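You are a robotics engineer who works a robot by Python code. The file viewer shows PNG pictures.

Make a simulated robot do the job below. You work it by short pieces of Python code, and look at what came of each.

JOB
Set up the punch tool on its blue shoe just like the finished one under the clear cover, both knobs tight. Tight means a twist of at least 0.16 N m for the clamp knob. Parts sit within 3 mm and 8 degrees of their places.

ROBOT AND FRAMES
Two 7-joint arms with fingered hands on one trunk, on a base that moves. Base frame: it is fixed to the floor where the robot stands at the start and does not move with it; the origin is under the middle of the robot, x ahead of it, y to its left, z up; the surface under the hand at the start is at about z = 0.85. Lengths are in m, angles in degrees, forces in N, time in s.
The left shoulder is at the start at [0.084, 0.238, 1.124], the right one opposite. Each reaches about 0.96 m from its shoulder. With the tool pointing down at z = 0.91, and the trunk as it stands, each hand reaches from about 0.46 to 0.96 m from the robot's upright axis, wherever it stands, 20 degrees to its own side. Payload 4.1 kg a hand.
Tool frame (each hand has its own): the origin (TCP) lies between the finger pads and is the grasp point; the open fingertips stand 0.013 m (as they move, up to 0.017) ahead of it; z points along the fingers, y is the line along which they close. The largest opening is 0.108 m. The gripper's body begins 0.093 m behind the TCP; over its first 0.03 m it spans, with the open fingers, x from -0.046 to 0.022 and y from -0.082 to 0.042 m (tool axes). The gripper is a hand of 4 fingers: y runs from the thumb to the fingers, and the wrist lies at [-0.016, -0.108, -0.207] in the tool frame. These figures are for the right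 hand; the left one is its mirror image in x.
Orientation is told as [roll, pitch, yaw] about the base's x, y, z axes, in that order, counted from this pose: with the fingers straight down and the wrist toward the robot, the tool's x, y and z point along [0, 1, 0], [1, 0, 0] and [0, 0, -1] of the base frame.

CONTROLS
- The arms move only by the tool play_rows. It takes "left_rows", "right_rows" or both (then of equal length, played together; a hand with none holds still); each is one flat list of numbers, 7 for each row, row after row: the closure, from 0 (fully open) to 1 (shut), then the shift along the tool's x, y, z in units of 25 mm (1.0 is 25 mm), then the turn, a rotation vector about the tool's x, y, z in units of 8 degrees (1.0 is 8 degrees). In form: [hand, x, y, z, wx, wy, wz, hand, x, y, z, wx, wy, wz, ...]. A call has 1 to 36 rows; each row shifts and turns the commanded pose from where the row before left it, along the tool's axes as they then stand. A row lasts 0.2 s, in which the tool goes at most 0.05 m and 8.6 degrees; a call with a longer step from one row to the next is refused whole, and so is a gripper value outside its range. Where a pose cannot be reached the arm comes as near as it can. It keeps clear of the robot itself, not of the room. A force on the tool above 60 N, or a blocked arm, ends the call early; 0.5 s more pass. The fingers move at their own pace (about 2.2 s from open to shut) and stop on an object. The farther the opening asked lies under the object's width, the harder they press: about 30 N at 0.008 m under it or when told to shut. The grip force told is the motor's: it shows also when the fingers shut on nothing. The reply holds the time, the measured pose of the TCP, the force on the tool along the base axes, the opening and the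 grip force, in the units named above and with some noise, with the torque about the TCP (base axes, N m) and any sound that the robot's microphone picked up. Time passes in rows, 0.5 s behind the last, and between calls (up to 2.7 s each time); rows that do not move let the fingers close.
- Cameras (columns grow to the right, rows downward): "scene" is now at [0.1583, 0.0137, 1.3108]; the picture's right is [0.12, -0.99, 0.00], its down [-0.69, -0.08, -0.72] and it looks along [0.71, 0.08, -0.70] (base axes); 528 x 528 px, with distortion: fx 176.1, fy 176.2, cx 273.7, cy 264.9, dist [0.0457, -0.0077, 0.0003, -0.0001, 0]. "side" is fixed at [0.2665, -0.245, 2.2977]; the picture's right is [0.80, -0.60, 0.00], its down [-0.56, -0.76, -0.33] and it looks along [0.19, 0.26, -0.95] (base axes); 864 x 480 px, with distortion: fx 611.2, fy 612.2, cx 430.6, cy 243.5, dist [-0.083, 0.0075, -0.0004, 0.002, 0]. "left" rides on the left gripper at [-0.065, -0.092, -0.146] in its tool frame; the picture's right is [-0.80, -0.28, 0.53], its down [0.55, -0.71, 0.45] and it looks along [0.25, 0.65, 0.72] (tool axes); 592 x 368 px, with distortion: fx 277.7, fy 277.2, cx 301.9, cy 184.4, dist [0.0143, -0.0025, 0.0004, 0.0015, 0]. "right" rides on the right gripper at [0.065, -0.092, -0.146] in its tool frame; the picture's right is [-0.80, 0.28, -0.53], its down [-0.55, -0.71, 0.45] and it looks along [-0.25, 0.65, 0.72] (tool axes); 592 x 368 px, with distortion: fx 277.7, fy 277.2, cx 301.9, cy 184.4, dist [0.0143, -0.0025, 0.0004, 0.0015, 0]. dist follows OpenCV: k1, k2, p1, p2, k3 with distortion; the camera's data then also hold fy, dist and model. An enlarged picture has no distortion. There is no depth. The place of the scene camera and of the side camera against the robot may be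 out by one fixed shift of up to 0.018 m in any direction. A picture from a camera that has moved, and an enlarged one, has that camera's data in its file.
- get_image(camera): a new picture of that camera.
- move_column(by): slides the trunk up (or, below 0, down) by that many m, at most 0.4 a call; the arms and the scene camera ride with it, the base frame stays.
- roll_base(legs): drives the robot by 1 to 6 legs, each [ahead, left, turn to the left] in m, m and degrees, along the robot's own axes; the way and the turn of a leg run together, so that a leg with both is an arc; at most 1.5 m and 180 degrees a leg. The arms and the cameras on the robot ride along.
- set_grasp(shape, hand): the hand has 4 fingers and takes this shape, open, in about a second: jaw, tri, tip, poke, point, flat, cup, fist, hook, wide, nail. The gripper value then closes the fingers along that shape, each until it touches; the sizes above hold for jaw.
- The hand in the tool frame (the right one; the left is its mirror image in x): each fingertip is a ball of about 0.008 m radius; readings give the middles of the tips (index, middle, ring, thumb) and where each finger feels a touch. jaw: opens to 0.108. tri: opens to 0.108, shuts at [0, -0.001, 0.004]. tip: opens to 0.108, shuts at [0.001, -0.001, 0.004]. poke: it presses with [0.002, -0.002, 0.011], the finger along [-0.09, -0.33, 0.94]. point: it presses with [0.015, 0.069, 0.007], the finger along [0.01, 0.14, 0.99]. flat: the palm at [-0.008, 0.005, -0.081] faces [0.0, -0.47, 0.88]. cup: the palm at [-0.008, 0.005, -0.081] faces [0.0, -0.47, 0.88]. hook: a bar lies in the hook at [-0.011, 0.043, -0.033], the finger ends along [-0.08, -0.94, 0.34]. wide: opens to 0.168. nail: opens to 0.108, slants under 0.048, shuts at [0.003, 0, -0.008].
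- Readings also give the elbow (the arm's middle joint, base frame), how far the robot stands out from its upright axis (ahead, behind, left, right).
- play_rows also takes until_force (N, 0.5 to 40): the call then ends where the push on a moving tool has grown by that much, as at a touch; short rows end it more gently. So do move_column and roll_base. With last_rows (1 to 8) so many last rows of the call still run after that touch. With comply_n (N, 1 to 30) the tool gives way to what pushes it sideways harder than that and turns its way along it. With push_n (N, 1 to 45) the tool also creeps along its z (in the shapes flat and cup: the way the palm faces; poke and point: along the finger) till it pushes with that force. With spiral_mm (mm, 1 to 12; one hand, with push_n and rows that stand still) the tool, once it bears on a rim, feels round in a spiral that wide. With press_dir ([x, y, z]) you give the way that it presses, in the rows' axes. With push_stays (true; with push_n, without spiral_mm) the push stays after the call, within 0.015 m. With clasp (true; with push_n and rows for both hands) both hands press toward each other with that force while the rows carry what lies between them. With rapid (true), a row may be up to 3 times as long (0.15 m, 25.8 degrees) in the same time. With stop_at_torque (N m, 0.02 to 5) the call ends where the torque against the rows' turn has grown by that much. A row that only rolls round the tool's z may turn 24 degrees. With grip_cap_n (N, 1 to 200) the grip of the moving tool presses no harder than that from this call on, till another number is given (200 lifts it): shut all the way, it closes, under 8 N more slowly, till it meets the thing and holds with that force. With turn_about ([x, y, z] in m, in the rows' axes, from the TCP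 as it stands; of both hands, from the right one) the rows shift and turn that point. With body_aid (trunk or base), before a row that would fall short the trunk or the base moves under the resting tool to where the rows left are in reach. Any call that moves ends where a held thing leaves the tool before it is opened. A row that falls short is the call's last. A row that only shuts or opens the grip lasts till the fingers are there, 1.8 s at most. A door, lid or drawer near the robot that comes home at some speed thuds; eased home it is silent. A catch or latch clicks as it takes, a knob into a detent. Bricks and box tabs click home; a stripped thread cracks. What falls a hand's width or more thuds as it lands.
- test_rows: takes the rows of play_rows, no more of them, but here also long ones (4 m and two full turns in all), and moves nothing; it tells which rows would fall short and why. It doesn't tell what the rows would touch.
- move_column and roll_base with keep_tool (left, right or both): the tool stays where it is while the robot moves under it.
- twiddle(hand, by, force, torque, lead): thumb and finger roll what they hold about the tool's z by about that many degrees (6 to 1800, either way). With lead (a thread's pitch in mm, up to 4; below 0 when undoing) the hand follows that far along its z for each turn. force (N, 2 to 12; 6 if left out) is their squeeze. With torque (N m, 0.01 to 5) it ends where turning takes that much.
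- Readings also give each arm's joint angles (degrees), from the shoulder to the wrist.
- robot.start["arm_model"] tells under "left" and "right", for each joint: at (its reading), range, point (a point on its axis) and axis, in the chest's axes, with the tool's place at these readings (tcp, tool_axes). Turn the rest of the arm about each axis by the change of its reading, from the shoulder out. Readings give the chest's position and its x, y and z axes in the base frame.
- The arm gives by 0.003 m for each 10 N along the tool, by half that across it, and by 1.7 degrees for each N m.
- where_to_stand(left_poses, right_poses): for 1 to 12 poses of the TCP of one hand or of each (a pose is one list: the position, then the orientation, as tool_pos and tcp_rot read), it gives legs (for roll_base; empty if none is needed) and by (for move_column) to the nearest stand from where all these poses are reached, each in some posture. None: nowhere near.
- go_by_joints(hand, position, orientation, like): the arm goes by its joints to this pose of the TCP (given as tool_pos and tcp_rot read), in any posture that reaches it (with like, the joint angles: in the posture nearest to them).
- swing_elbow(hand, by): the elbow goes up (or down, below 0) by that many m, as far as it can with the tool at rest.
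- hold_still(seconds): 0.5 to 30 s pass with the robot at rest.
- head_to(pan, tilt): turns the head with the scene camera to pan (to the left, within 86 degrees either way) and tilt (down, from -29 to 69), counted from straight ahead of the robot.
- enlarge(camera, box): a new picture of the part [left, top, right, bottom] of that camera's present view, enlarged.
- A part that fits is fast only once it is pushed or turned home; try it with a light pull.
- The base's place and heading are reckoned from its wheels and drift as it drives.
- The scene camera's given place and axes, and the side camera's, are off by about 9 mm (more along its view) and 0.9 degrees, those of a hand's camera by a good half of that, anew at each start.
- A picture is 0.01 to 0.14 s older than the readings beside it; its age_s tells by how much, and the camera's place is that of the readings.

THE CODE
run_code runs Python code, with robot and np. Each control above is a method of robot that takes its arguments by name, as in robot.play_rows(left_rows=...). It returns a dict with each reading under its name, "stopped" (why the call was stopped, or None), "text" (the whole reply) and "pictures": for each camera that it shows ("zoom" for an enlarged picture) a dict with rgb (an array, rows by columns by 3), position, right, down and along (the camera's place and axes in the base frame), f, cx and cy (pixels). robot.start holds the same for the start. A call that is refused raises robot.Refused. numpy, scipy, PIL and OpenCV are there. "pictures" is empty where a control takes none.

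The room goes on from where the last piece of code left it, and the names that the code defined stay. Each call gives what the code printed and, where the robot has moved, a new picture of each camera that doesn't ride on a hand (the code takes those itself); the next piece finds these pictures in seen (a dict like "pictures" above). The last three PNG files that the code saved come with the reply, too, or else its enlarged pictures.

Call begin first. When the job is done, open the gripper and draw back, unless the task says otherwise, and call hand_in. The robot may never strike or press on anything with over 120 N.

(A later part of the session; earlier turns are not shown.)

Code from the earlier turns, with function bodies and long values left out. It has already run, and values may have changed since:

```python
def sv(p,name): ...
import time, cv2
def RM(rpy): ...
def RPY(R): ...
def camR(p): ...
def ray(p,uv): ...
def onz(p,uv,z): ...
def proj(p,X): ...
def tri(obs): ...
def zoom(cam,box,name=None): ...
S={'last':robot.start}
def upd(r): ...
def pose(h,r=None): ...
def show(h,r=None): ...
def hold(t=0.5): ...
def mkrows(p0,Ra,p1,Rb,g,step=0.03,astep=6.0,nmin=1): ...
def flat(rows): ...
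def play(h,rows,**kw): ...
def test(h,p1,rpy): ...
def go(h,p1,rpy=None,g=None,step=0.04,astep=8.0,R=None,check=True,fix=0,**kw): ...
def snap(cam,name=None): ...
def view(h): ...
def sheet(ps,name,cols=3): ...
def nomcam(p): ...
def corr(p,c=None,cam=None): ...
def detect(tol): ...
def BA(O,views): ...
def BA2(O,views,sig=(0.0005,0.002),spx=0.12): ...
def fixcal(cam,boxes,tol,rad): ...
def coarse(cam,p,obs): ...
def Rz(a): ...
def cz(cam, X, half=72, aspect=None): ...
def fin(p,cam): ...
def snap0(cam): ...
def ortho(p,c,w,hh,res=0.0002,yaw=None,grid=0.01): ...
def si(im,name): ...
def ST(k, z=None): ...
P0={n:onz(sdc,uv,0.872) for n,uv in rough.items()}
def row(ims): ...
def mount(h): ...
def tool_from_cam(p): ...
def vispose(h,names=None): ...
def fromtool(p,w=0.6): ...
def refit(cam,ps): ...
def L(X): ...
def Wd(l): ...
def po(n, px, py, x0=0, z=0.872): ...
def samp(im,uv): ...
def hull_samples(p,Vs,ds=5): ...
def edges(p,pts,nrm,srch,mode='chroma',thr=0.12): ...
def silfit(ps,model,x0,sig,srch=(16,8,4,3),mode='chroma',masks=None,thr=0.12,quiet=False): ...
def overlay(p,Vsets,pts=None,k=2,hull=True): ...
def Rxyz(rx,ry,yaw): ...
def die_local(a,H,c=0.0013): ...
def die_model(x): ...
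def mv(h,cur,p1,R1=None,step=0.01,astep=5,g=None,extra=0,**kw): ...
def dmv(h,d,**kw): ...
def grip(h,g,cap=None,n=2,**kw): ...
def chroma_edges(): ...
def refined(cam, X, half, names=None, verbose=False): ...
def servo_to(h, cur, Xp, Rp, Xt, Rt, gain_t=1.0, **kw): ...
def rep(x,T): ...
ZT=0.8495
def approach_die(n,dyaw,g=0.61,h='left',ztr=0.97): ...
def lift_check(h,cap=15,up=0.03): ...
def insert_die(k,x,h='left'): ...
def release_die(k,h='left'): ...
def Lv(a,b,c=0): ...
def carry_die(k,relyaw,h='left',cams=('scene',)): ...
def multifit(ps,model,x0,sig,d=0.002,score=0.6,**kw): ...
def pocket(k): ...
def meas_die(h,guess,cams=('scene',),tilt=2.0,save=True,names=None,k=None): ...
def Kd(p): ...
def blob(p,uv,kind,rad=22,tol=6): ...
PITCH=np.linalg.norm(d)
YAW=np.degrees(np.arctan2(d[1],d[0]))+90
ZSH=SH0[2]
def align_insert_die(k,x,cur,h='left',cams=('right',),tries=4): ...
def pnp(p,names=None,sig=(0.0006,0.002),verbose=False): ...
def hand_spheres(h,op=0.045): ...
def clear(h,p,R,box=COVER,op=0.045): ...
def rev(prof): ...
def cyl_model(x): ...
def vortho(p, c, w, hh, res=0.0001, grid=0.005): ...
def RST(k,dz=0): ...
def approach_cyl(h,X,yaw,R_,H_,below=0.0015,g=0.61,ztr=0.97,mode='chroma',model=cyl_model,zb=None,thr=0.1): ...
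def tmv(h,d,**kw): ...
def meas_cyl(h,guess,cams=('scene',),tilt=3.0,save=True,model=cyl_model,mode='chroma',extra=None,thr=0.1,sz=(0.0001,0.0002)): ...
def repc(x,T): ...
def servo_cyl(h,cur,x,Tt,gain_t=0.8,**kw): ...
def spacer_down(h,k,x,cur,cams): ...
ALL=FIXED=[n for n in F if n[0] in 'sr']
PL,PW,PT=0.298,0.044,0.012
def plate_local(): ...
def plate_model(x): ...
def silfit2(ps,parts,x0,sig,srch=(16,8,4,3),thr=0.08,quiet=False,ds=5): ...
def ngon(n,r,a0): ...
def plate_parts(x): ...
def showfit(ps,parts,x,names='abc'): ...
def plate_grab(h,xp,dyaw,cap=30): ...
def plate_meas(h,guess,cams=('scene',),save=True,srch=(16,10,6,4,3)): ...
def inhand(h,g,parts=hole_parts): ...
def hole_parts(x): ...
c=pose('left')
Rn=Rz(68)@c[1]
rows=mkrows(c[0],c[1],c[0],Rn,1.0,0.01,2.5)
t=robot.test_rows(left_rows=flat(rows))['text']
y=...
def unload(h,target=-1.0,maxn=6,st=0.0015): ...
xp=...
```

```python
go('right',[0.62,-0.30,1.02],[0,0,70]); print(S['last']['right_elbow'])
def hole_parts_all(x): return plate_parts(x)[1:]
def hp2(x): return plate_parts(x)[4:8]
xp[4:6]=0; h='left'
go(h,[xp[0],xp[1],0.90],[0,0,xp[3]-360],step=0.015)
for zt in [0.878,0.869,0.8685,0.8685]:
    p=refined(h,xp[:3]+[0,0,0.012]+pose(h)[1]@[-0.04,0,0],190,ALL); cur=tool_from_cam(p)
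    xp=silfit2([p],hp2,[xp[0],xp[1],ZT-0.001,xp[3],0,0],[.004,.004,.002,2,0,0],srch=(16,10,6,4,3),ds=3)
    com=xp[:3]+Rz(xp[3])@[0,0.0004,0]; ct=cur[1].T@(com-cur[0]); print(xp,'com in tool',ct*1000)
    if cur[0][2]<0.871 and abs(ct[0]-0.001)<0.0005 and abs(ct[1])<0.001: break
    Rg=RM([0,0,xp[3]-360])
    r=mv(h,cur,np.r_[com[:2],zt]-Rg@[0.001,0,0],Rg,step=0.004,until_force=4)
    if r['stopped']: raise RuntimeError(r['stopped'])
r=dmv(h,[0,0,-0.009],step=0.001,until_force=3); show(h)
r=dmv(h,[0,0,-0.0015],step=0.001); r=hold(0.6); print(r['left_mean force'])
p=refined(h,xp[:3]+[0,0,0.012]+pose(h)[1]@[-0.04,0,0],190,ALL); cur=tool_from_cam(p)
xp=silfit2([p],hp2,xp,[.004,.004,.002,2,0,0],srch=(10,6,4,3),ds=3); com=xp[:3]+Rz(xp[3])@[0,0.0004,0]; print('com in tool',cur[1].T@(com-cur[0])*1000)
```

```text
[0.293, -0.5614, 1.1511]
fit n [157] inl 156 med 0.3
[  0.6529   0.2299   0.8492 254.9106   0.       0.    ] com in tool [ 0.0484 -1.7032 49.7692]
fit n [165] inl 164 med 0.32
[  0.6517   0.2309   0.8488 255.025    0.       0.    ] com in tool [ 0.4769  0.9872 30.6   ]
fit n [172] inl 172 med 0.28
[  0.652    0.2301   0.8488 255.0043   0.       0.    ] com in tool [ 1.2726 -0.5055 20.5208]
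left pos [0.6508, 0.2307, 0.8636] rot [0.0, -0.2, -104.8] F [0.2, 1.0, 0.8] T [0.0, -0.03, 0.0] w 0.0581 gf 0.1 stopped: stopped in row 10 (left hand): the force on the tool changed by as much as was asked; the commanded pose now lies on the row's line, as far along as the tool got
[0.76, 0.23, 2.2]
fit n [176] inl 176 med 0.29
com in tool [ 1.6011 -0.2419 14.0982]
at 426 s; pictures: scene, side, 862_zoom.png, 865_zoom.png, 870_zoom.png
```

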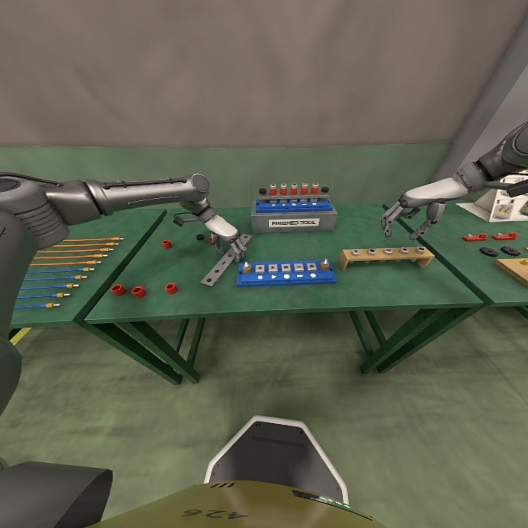

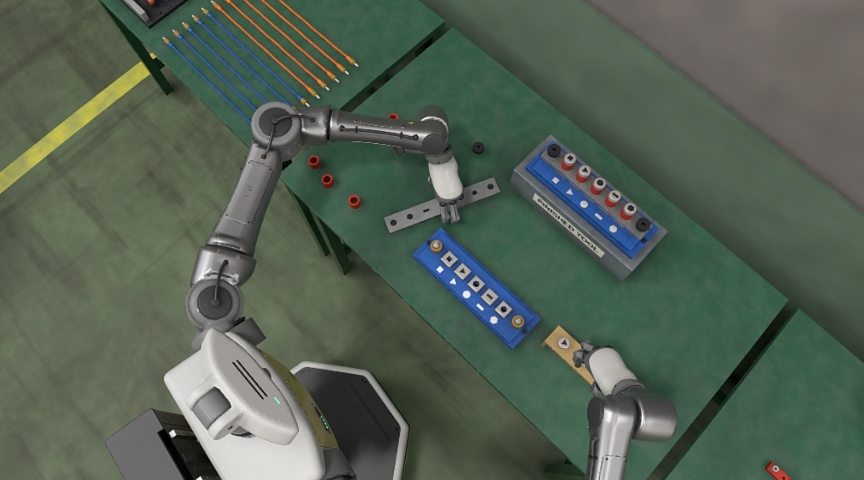

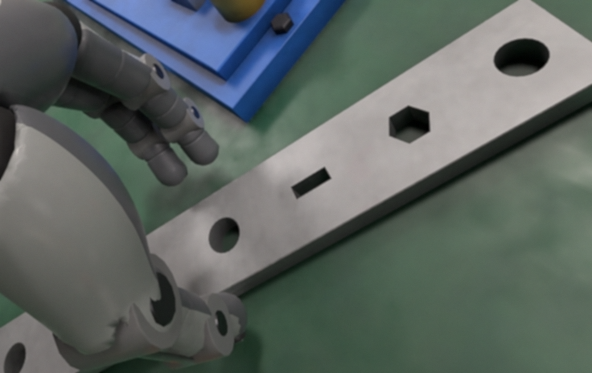

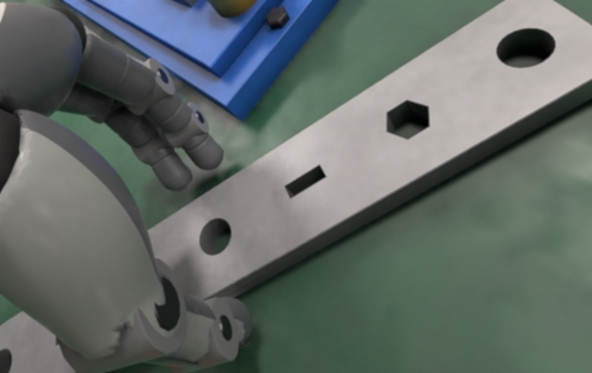

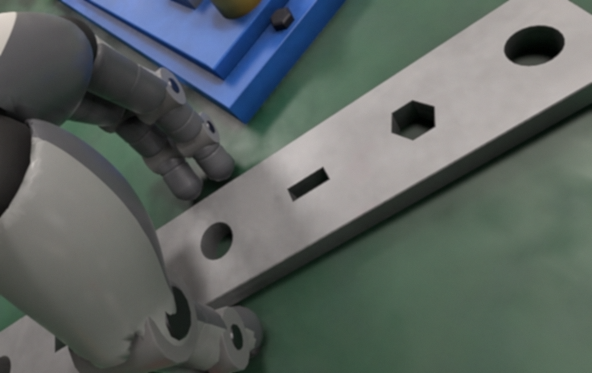

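```python
dmv(h,[0,0,-0.0012],step=0.001); print(hold(0.6)['left_mean force'])
r=grip(h,1.0,cap=30,n=3); r=hold(0.6); show(h); print(r.get(h+'_touch'),r[h+'_mean force'])
dmv(h,[0,0,0.018],step=0.002); 
y=xp+[0,0,0.009,0,0,0]
for i in range(2):
    r=hold(2); print(r.get('left_touch'),r['left_mean force'],r['left_gripper_width'],r['left_gripper_force'],r['left_tcp_rot'])
    y[2]=pose(h)[0][2]-0.014
    y,p=inhand('left',y,hp2)
si(overlay(p,[v for v,_ in plate_parts(y)[1:]],S['pts'][0]),'a.png')
```

```text
[-0.33, 0.28, 6.24]
left pos [0.6519, 0.2296, 0.8637] rot [-0.1, -0.1, -105.0] F [1.6, 0.4, 6.8] T [-0.05, 0.05, -0.14] w 0.0359 gf 30.2 stopped: None
[[-0.0104, 0.0225, 0.0059], [0.0103, 0.0204, 0.0034], None, [0.0024, -0.0243, 0.0047]] [-0.04, -0.39, 7.1]
[[-0.0093, 0.0199, 0.004], [0.0089, 0.0199, 0.0037], None, [0.0011, -0.0241, 0.0035]] [-0.05, -0.1, -11.17] 0.0323 30.0 [-0.1, -0.3, -104.9]
fit n [176] inl 176 med 0.15
[] [  0.6519   0.2319   0.8629 255.0197  -0.4857   1.0408] top centre in tool [ 0.74 -1.09  2.78] [0.651  0.2308 0.8777]
[[-0.0104, 0.0201, 0.0037], [0.0095, 0.0201, 0.0032], None, [0.002, -0.0242, 0.0031]] [0.0, -0.02, -11.2] 0.0321 30.4 [-0.1, -0.3, -104.9]
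fit n [178] inl 178 med 0.15
[] [  0.6517   0.232    0.8628 254.3444  -0.7653   1.0443] top centre in tool [ 0.47 -1.15  2.81] [0.651  0.2308 0.8776]
at 435 s; pictures: scene, side, a.png
```

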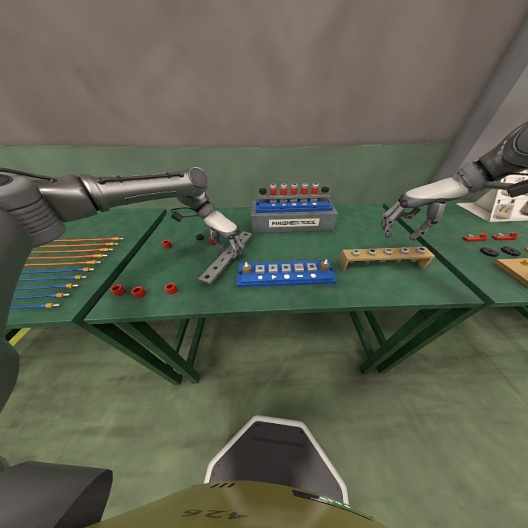

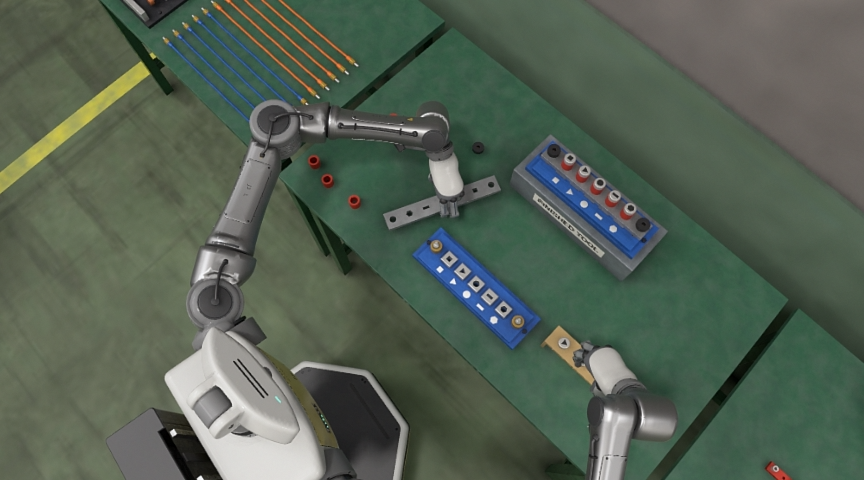

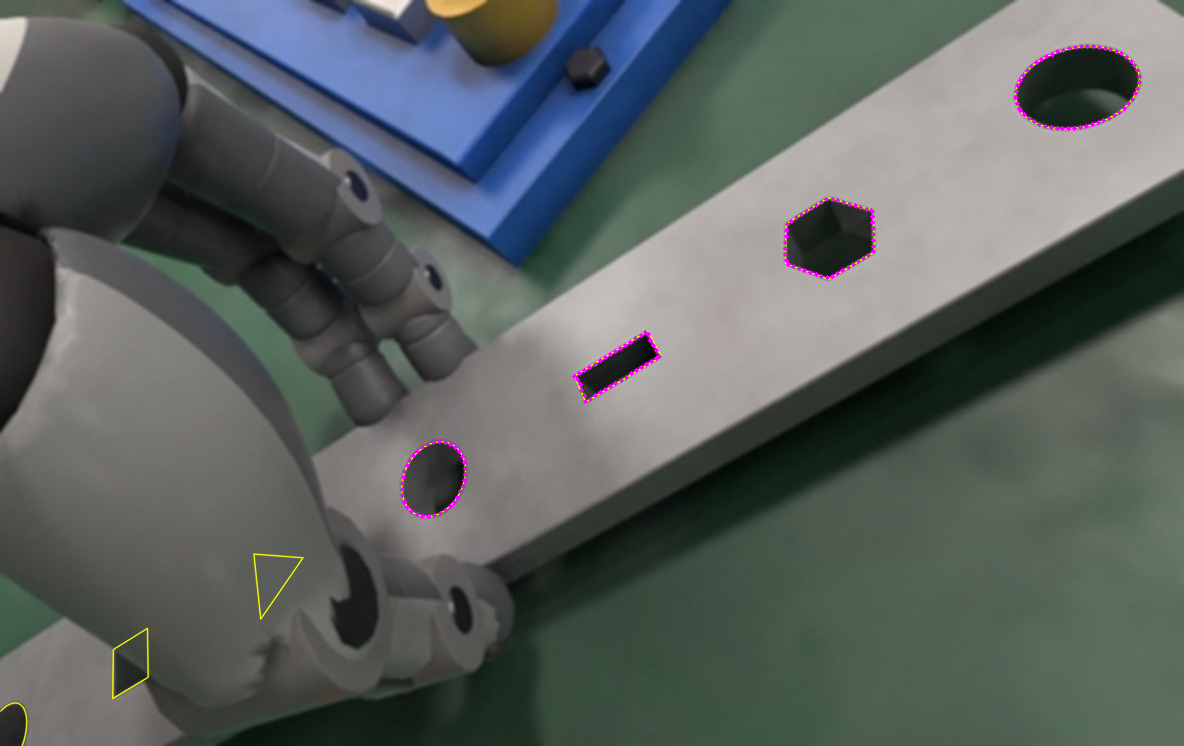

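```python
c=pose(h); 
r=mv(h,c,[c[0][0],c[0][1],0.951],step=0.006); show(h)
c=pose(h); Rn=RM([0,0,YAW+0.3]); mid=Wd([0.05,0.15,0.951])
rows=mkrows(c[0],c[1],mid,Rn,1.0,0.01,3.2)
t=robot.test_rows(left_rows=flat(rows))['text']; print(len(rows),t.split('\n')[0])
assert t.startswith('every')
r=play(h,rows); show(h)
c=pose(h); y,p=inhand('left',np.array([c[0][0],c[0][1],c[0][2]-0.015,YAW,0,0]),hp2)
assert abs(y[4])<4 and y[2]>0.93
r=go(h,Wd([0.001,0,0.951]),R=Rn,step=0.01); r=hold(0.6); show(h); print(r.get('left_touch'))
def plate_meas2(h,g,save=True):
    g=np.array(g,float)
    pl_=refined(h,g[:3]+[0,0,0.012]+pose(h)[1]@[-0.04,0,0],190,ALL)
    y=silfit2([pl_],hp2,g,[.004,.004,.003,2,2,2],srch=(16,10,6,4,3),ds=3,quiet=True)
    pr_=refined('right',g[:3]+Lv(0,-0.04),140,ALL); ps_=[pl_,pr_]
    y=silfit2(ps_,hole_parts_all,y,[.003,.003,.003,2,2,2],srch=(6,4,3),ds=3)
    if save: showfit(ps_,hole_parts_all,y)
    Rm=Rxyz(y[4],y[5],y[3])
    for k in(-3,0,3): print('hole',k,(Rz(YAW).T@(y[:3]+Rm@[0,-k*PITCH,0]-ST(k))*1000).round(2))
    print('yaw',round(y[3]-YAW,2),'tilt',y[4:6].round(2),S['pnp_left'],S['pnp_right'])
    return y,tool_from_cam(pl_)
c=pose(h); y,cur=plate_meas2(h,[c[0][0],c[0][1],c[0][2]-0.015,y[3],y[4],0])
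```

```text
left pos [0.6527, 0.2293, 0.9531] rot [0.0, -0.3, -105.0] F [-0.1, 0.3, -11.0] T [-0.05, 0.02, 0.01] w 0.0321 gf 30.3 stopped: None
36 every row is in reach
left pos [0.6111, 0.1717, 0.9499] rot [0.3, -0.3, 8.5] F [-0.4, 1.0, -11.4] T [0.01, -0.02, -0.03] w 0.0317 gf 30.2 stopped: None
fit n [178] inl 178 med 0.09
['s_sq', 's_tr'] [ 0.6103  0.1703  0.9336  6.974  -0.0943  0.1195] top centre in tool [ 0.35 -1.13  3.54] [0.6114 0.1701 0.9492]
left pos [0.5889, 0.0128, 0.9493] rot [0.0, -0.1, 9.1] F [-0.2, 0.1, -11.3] T [0.02, -0.03, 0.0] w 0.0321 gf 29.9 stopped: None
[[-0.0094, 0.0201, 0.0037], [0.0083, 0.0201, 0.0046], None, [0.002, -0.0243, 0.0035]]
fit n [199, 113] inl 308 med 0.14
hole -3 [ 1.6  -1.33 59.01]
hole 0 [ 0.34 -1.32 58.52]
hole 3 [-0.91 -1.31 58.03]
yaw -0.54 tilt [0.21 0.65] ['s_sq', 's_tr', 's_ci', 's_sl', 's_hx', 'r_sq', 'r_tr', 'r_ci'] ['s_sq', 's_tr', 's_ci', 's_sl', 's_hx', 'r_sq', 'r_tr']
at 450 s; pictures: scene, side, a.png, b.png
```

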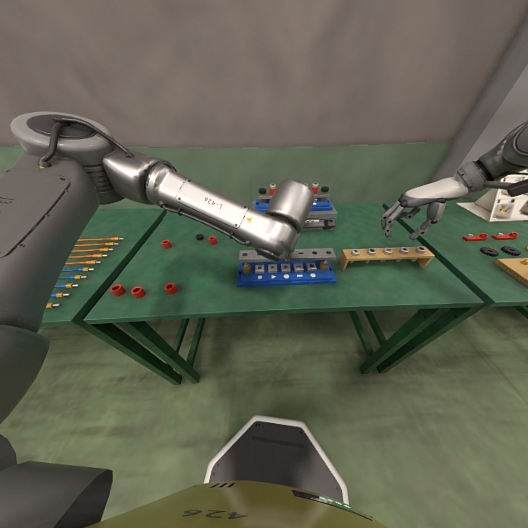

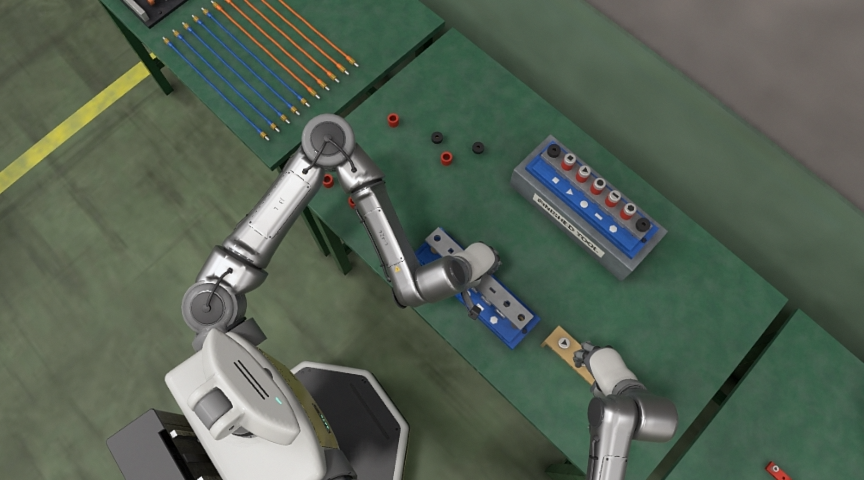

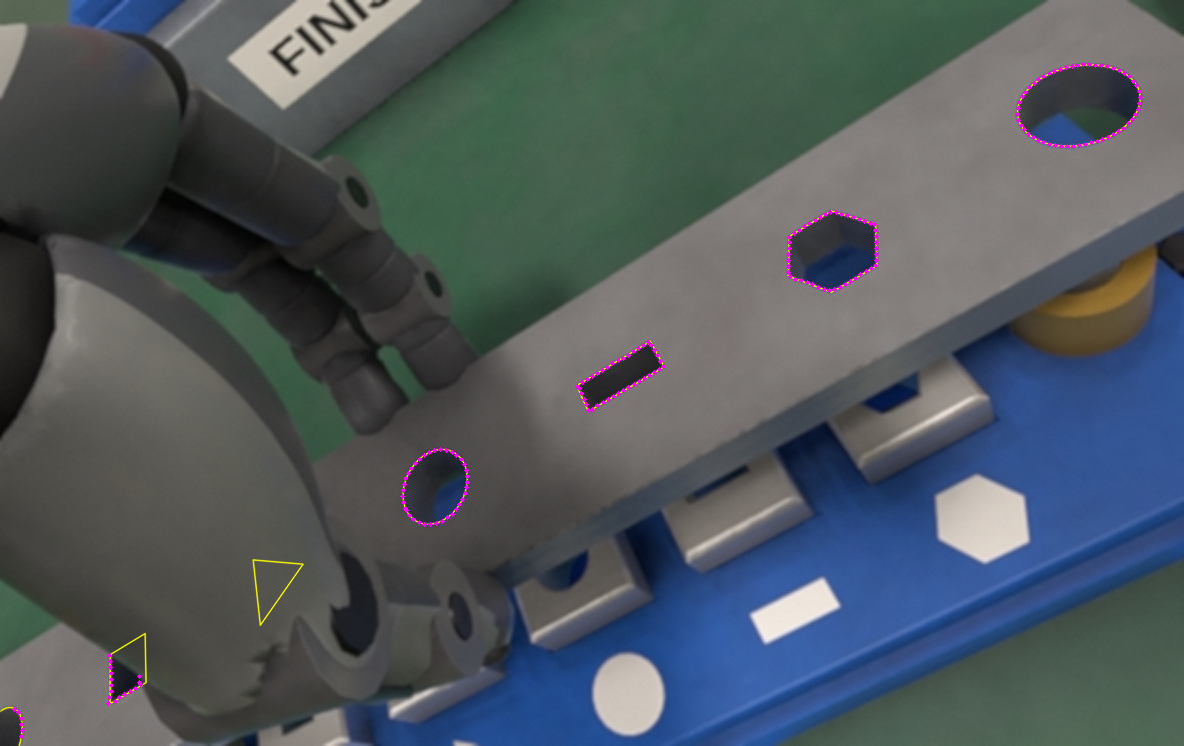

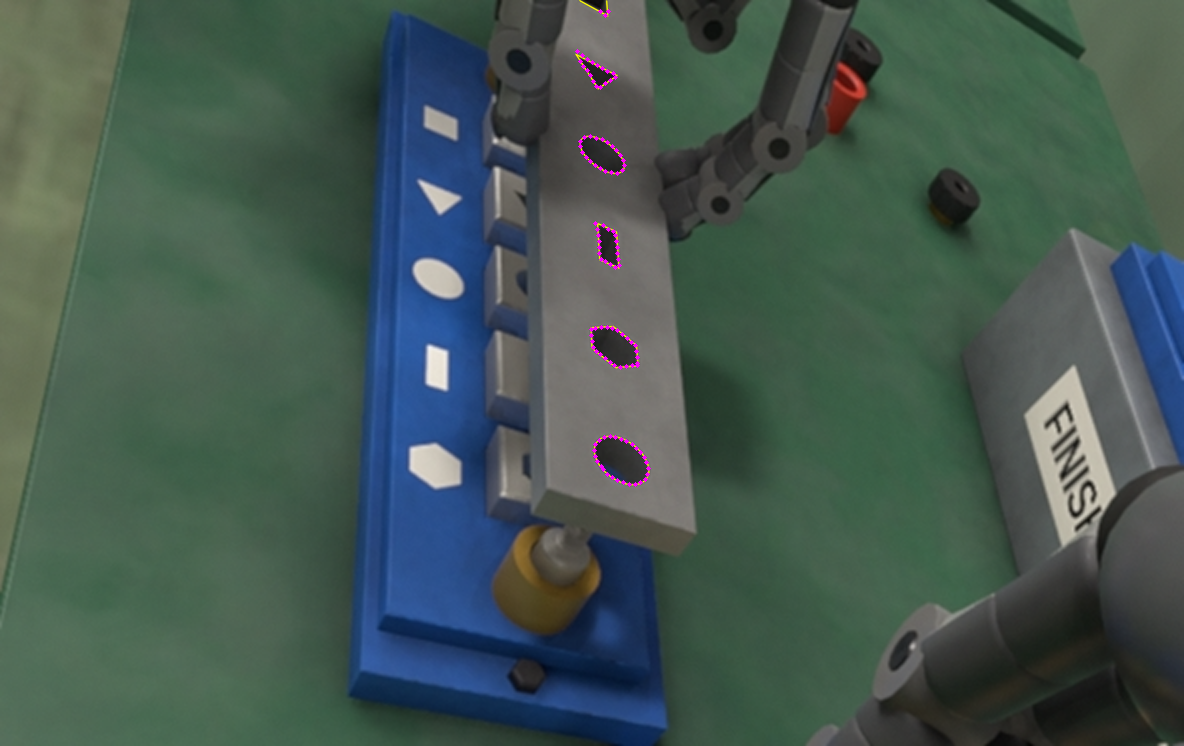

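```python
def servo_plate(y,cur,zb,**kw):
    return servo_to(h,cur,y[:3],Rxyz(y[4],y[5],y[3]),ST(0,ZSH+zb),Rz(YAW),gain_t=0.5,step=0.003,**kw)
r=servo_plate(y,cur,0.044); 
y,cur=plate_meas2(h,[*ST(0,ZSH+0.044),YAW,0,0],save=False)
err=max(np.linalg.norm((y[:3]+Rz(y[3])@[0,-k*PITCH,0]-ST(k))[:2]) for k in(-3,3))
if err<0.003:
    r=servo_plate(y,cur,0.034,until_force=4); show(h)
    y,cur=plate_meas2(h,[*ST(0,pose(h)[0][2]-0.0155),YAW,0,0])
```

```text
fit n [199, 124] inl 319 med 0.17
hole -3 [ 0.14  0.41 43.47]
hole 0 [ 0.07  0.41 44.02]
hole 3 [ 0.    0.41 44.57]
yaw -0.03 tilt [-0.24  0.83] ['s_sq', 's_tr', 's_ci', 's_sl', 's_hx', 'r_sq', 'r_tr'] ['s_sq', 's_tr', 's_ci', 's_sl', 's_hx', 'r_sq', 'r_tr']
left pos [0.5887, 0.0138, 0.9247] rot [-0.3, -0.5, 9.4] F [-0.4, -0.9, -11.1] T [0.0, -0.05, -0.02] w 0.0321 gf 30.1 stopped: None
fit n [200, 124] inl 312 med 0.17
hole -3 [-0.3   0.14 34.77]
hole 0 [-0.57  0.14 34.56]
hole 3 [-0.84  0.15 34.36]
yaw -0.12 tilt [0.09 0.52] ['s_sq', 's_tr', 's_ci', 's_sl', 's_hx', 'r_tr'] ['s_tr', 's_ci', 's_sl', 's_hx', 'r_sq', 'r_tr']
at 453 s; pictures: scene, side, a.png, b.png
```

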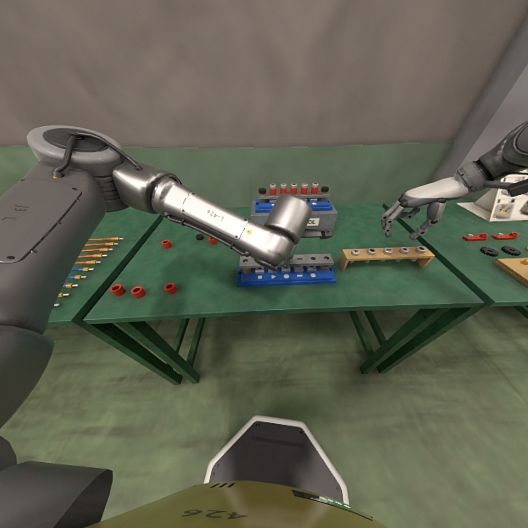

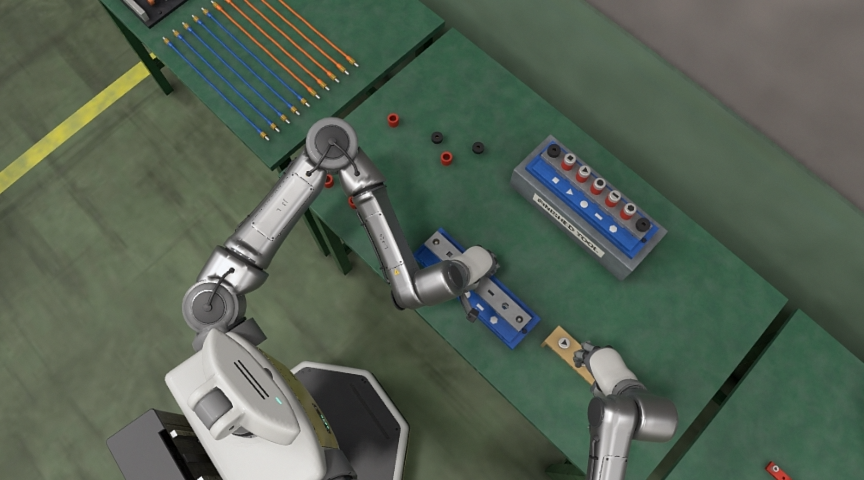

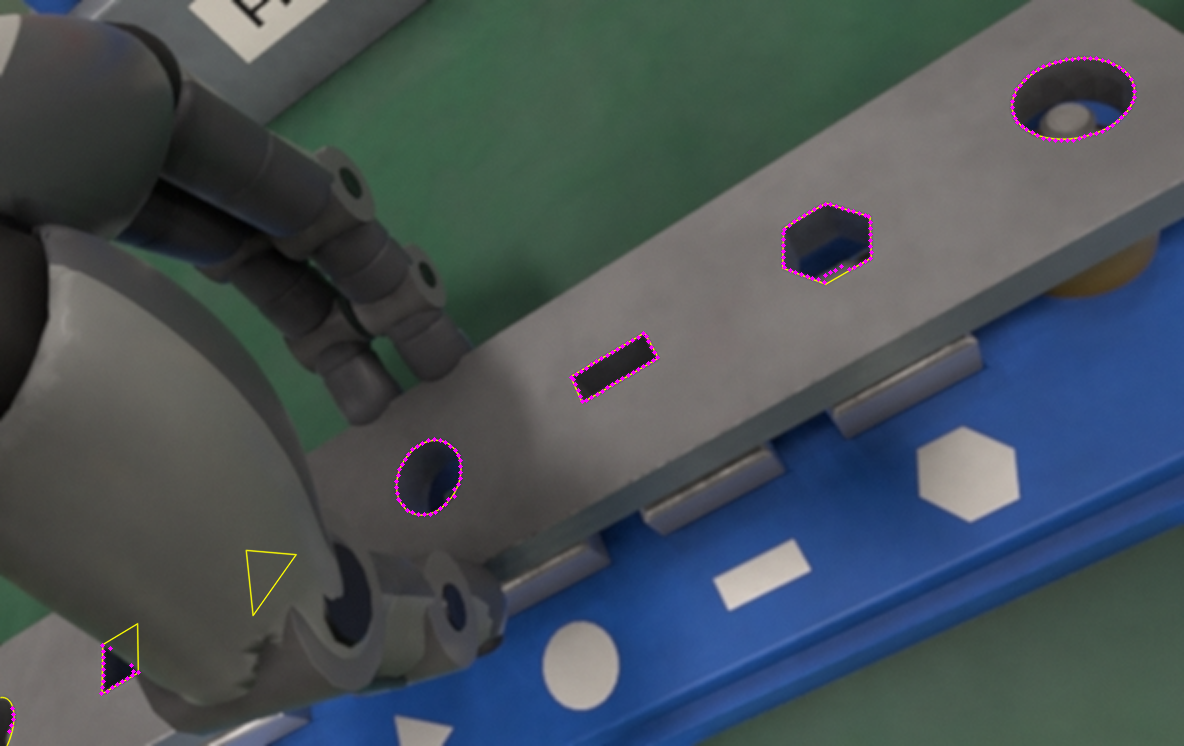

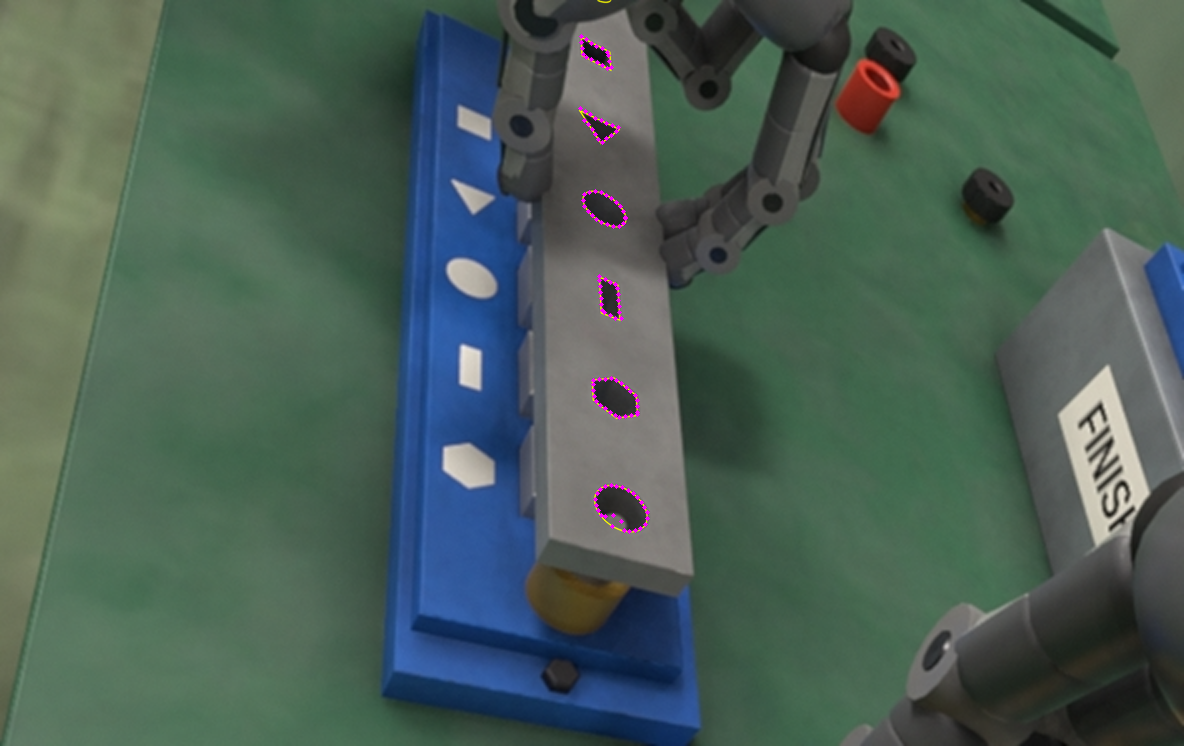

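```python
r=dmv(h,Lv(0.0005,0,-0.003),step=0.001,until_force=6)
r=dmv(h,[0,0,-0.012],step=0.001,until_force=7); show(h)
ok=unload(h,target=-1.5,maxn=8)
y,cur=plate_meas2(h,[*ST(0,pose(h)[0][2]-0.0155),YAW,0,0])
```

```text
left pos [0.5884, 0.0137, 0.9097] rot [-0.3, -0.5, 9.4] F [-0.3, -0.2, -11.5] T [-0.03, 0.02, 0.04] w 0.0321 gf 30.2 stopped: None
Fz -10.69 z 0.9097
Fz -7.43 z 0.9094
Fz -3.46 z 0.9092
Fz 2.33 z 0.9093
fit n [181, 114] inl 281 med 0.18
hole -3 [-0.13  0.08 19.85]
hole 0 [ 0.09  0.08 19.82]
hole 3 [ 0.32  0.08 19.8 ]
yaw 0.1 tilt [0.01 0.51] ['s_sq', 's_tr', 's_ci', 's_sl', 's_hx'] ['s_ci', 's_sl', 's_hx', 'r_sq', 'r_tr']
at 462 s; pictures: scene, side, a.png, b.png
```

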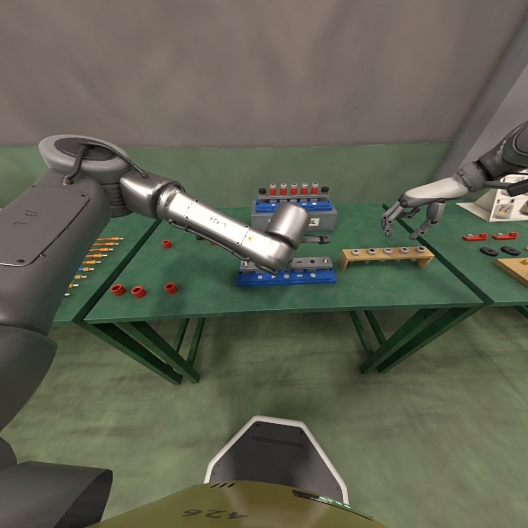

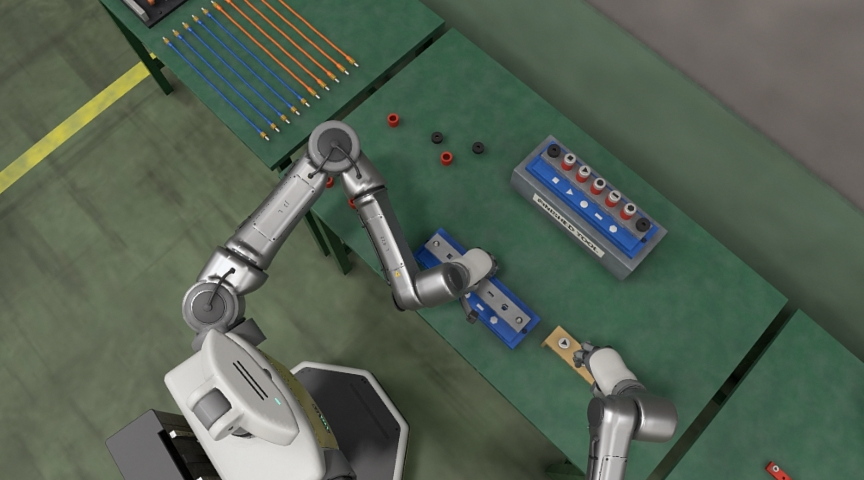

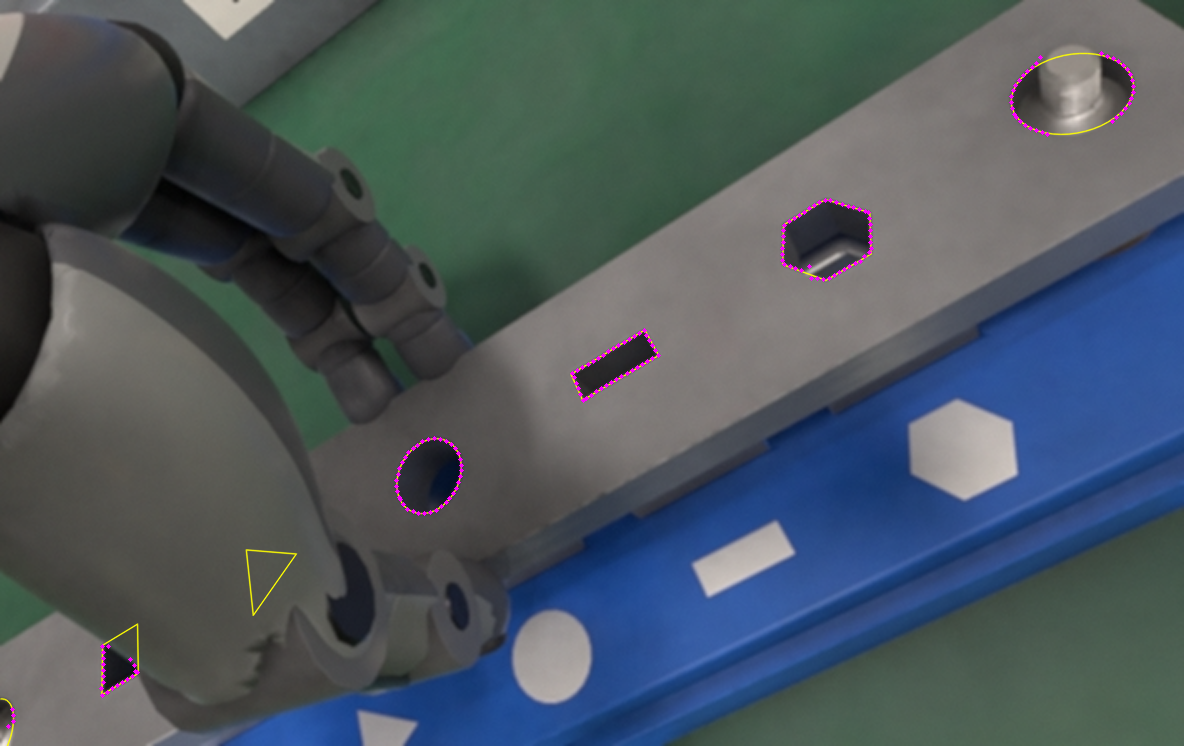

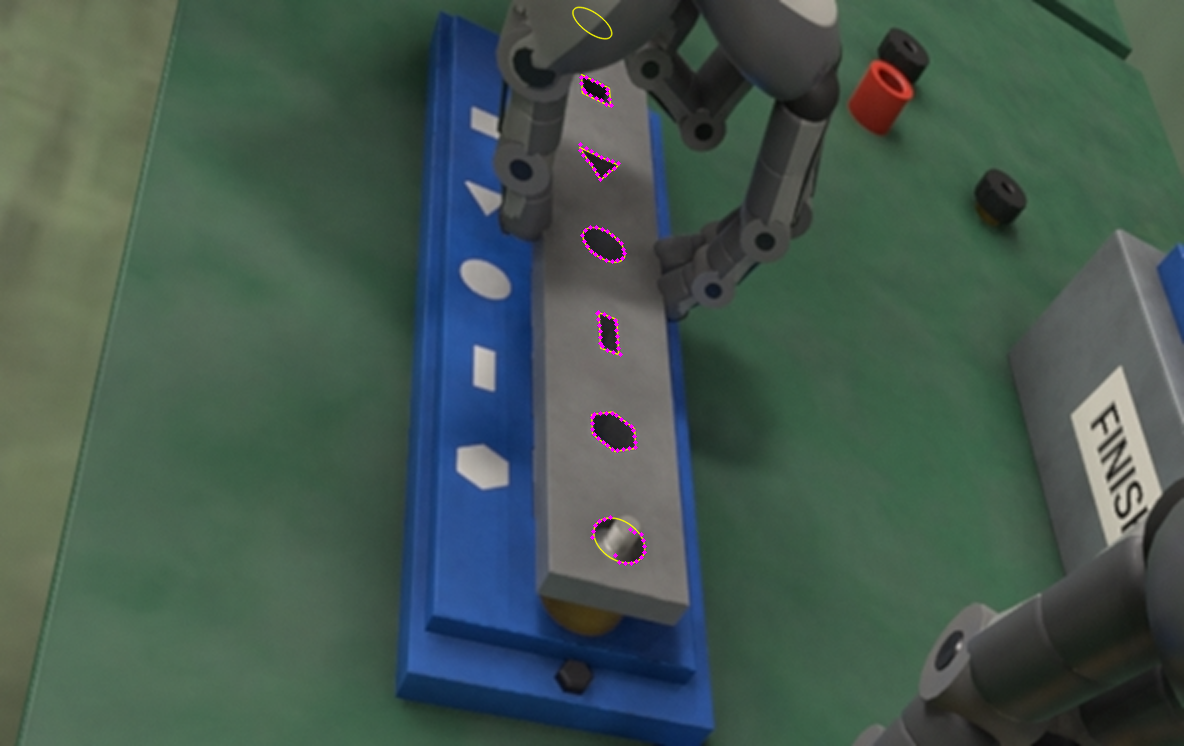

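```python
grip('left',0.46,n=3); dmv('left',[0,0,0.07],step=0.015)
YPL,cur=plate_meas2('left',[*ST(0,ZSH+0.02),YAW,0,0],save=False)
go('left',[0.66,0.28,0.99],[0,0,0],g=0.58)
X=P0['k2']; print(clear('left',np.array([X[0],X[1],0.866]),RM([0,0,0])))
go('left',[X[0],X[1],0.97],[0,0,0]); go('left',[X[0],X[1],0.895],[0,0,0],step=0.012,until_force=5); hold()
p=cz('left',[X[0],X[1],0.86],60)
def knob_parts(x): # base centre, rx, ry, R, H, h0
    Rm=Rxyz(x[3],x[4],0); return [(rev([(x[5],x[7]),(x[5],x[6])])@Rm.T+x[:3],'dark'),(rev([(0.0045,x[6])])@Rm.T+x[:3],'dark')]
xk=np.array([X[0],X[1],ZT,0,0,0.0152,0.020,0.006])
si(overlay(p,[v for v,_ in knob_parts(xk)]),'a.png')
im=np.clip(p['rgb'].astype(float)*2.5,0,255).astype(np.uint8); si(cv2.resize(im,None,fx=2,fy=2,interpolation=cv2.INTER_CUBIC),'b.png'); print(S['last']['left_elbow'])
```

```text
fit n [166, 122] inl 257 med 0.2
hole -3 [-0.1   0.02 19.84]
hole 0 [ 0.    0.02 19.8 ]
hole 3 [ 0.11  0.02 19.77]
yaw 0.04 tilt [0.01 1.14] ['s_sq', 's_tr', 's_ci', 's_sl', 's_hx', 'r_sq', 'r_tr', 'r_ci'] ['s_sq', 's_tr', 's_ci', 's_sl', 's_hx', 'r_sq', 'r_tr']
(np.float64(0.088), 25)
[0.3999, 0.4624, 1.1643]
at 474 s; pictures: scene, side, a.png, b.png
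```

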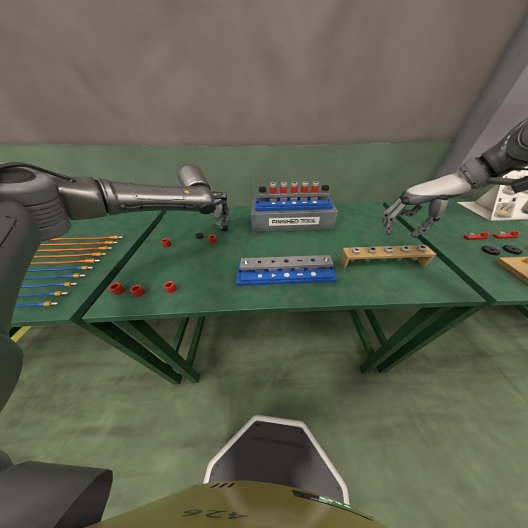

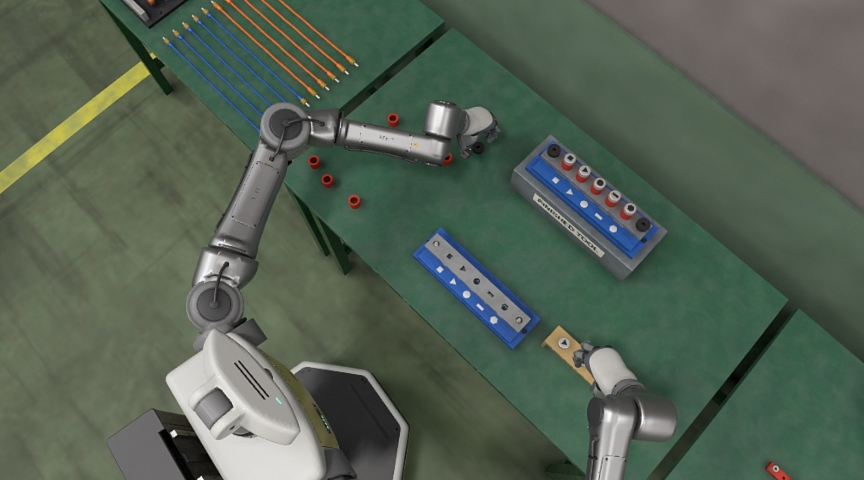

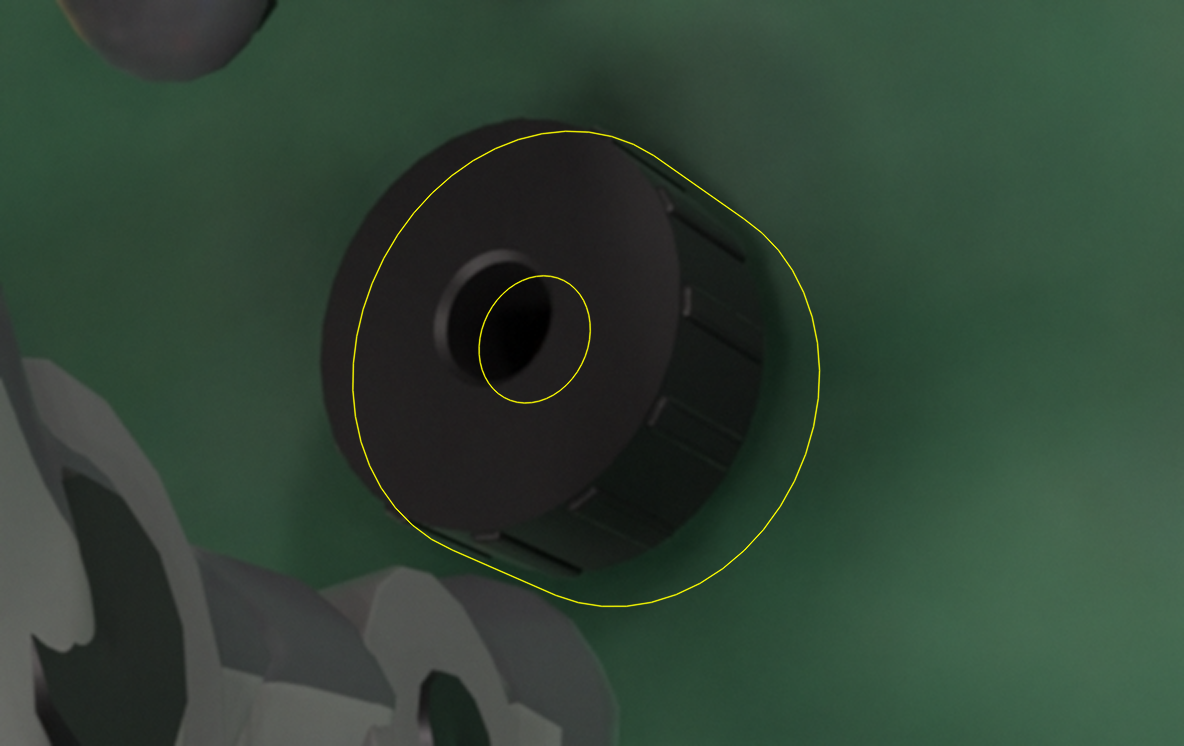

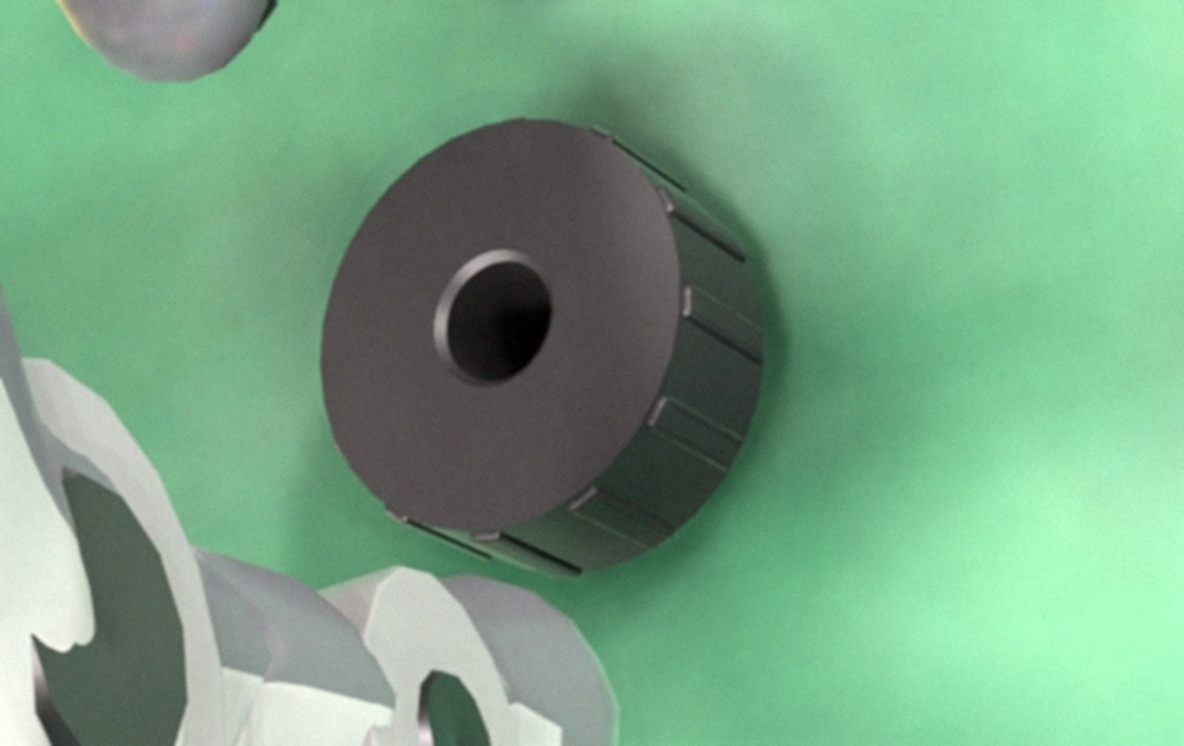

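```python
def kp(x): return [(rev([(x[5],x[7]),(x[5],x[6])])@Rxyz(x[3],x[4],0).T+x[:3],'chroma')]
ps_=[p,refined('scene',[X[0],X[1],0.86],44,ALL)]
g=np.array([X[0]+0.001,X[1]+0.003,ZT,0,0,0.015,0.020,0.008])
xk=silfit2(ps_[:1],kp,g,[.003,.003,0,0,0,.0003,0,.001],srch=(25,16,8,4,3)); print(xk)
showfit(ps_[:1],kp,xk,'b')
BH=xk[6]-xk[7]; KR=xk[5]
def knob_model(x): return rev([(x[5],x[6]-BH),(x[5],x[6])])@Rxyz(x[3],x[4],0).T+x[:3]
x=approach_cyl('left',xk,0,KR,0.020,below=0.0022,g=0.58,ztr=0.895,model=knob_model,thr=0.08)
```

```text
fit n [107] inl 100 med 0.17
[0.8225 0.3021 0.8495 0.     0.     0.0149 0.02   0.0073]
fit n 102 inl 94 med 0.17
[0.8228 0.3029 0.85   0.     0.     0.0148 0.02  ]
fit n 91 inl 83 med 0.18
[0.822  0.3032 0.8491 0.     0.     0.0149 0.02  ]
fit n 88 inl 78 med 0.14
top in tool [ 1.1 -0.7 -1.4]
left pos [0.8229, 0.3011, 0.8683] rot [0.1, 0.1, 0.1] F [0.3, 1.2, -0.4] T [0.02, -0.02, 0.01] w 0.0434 gf 0.1 stopped: None
at 478 s; pictures: scene, side, b.png, a.png
```

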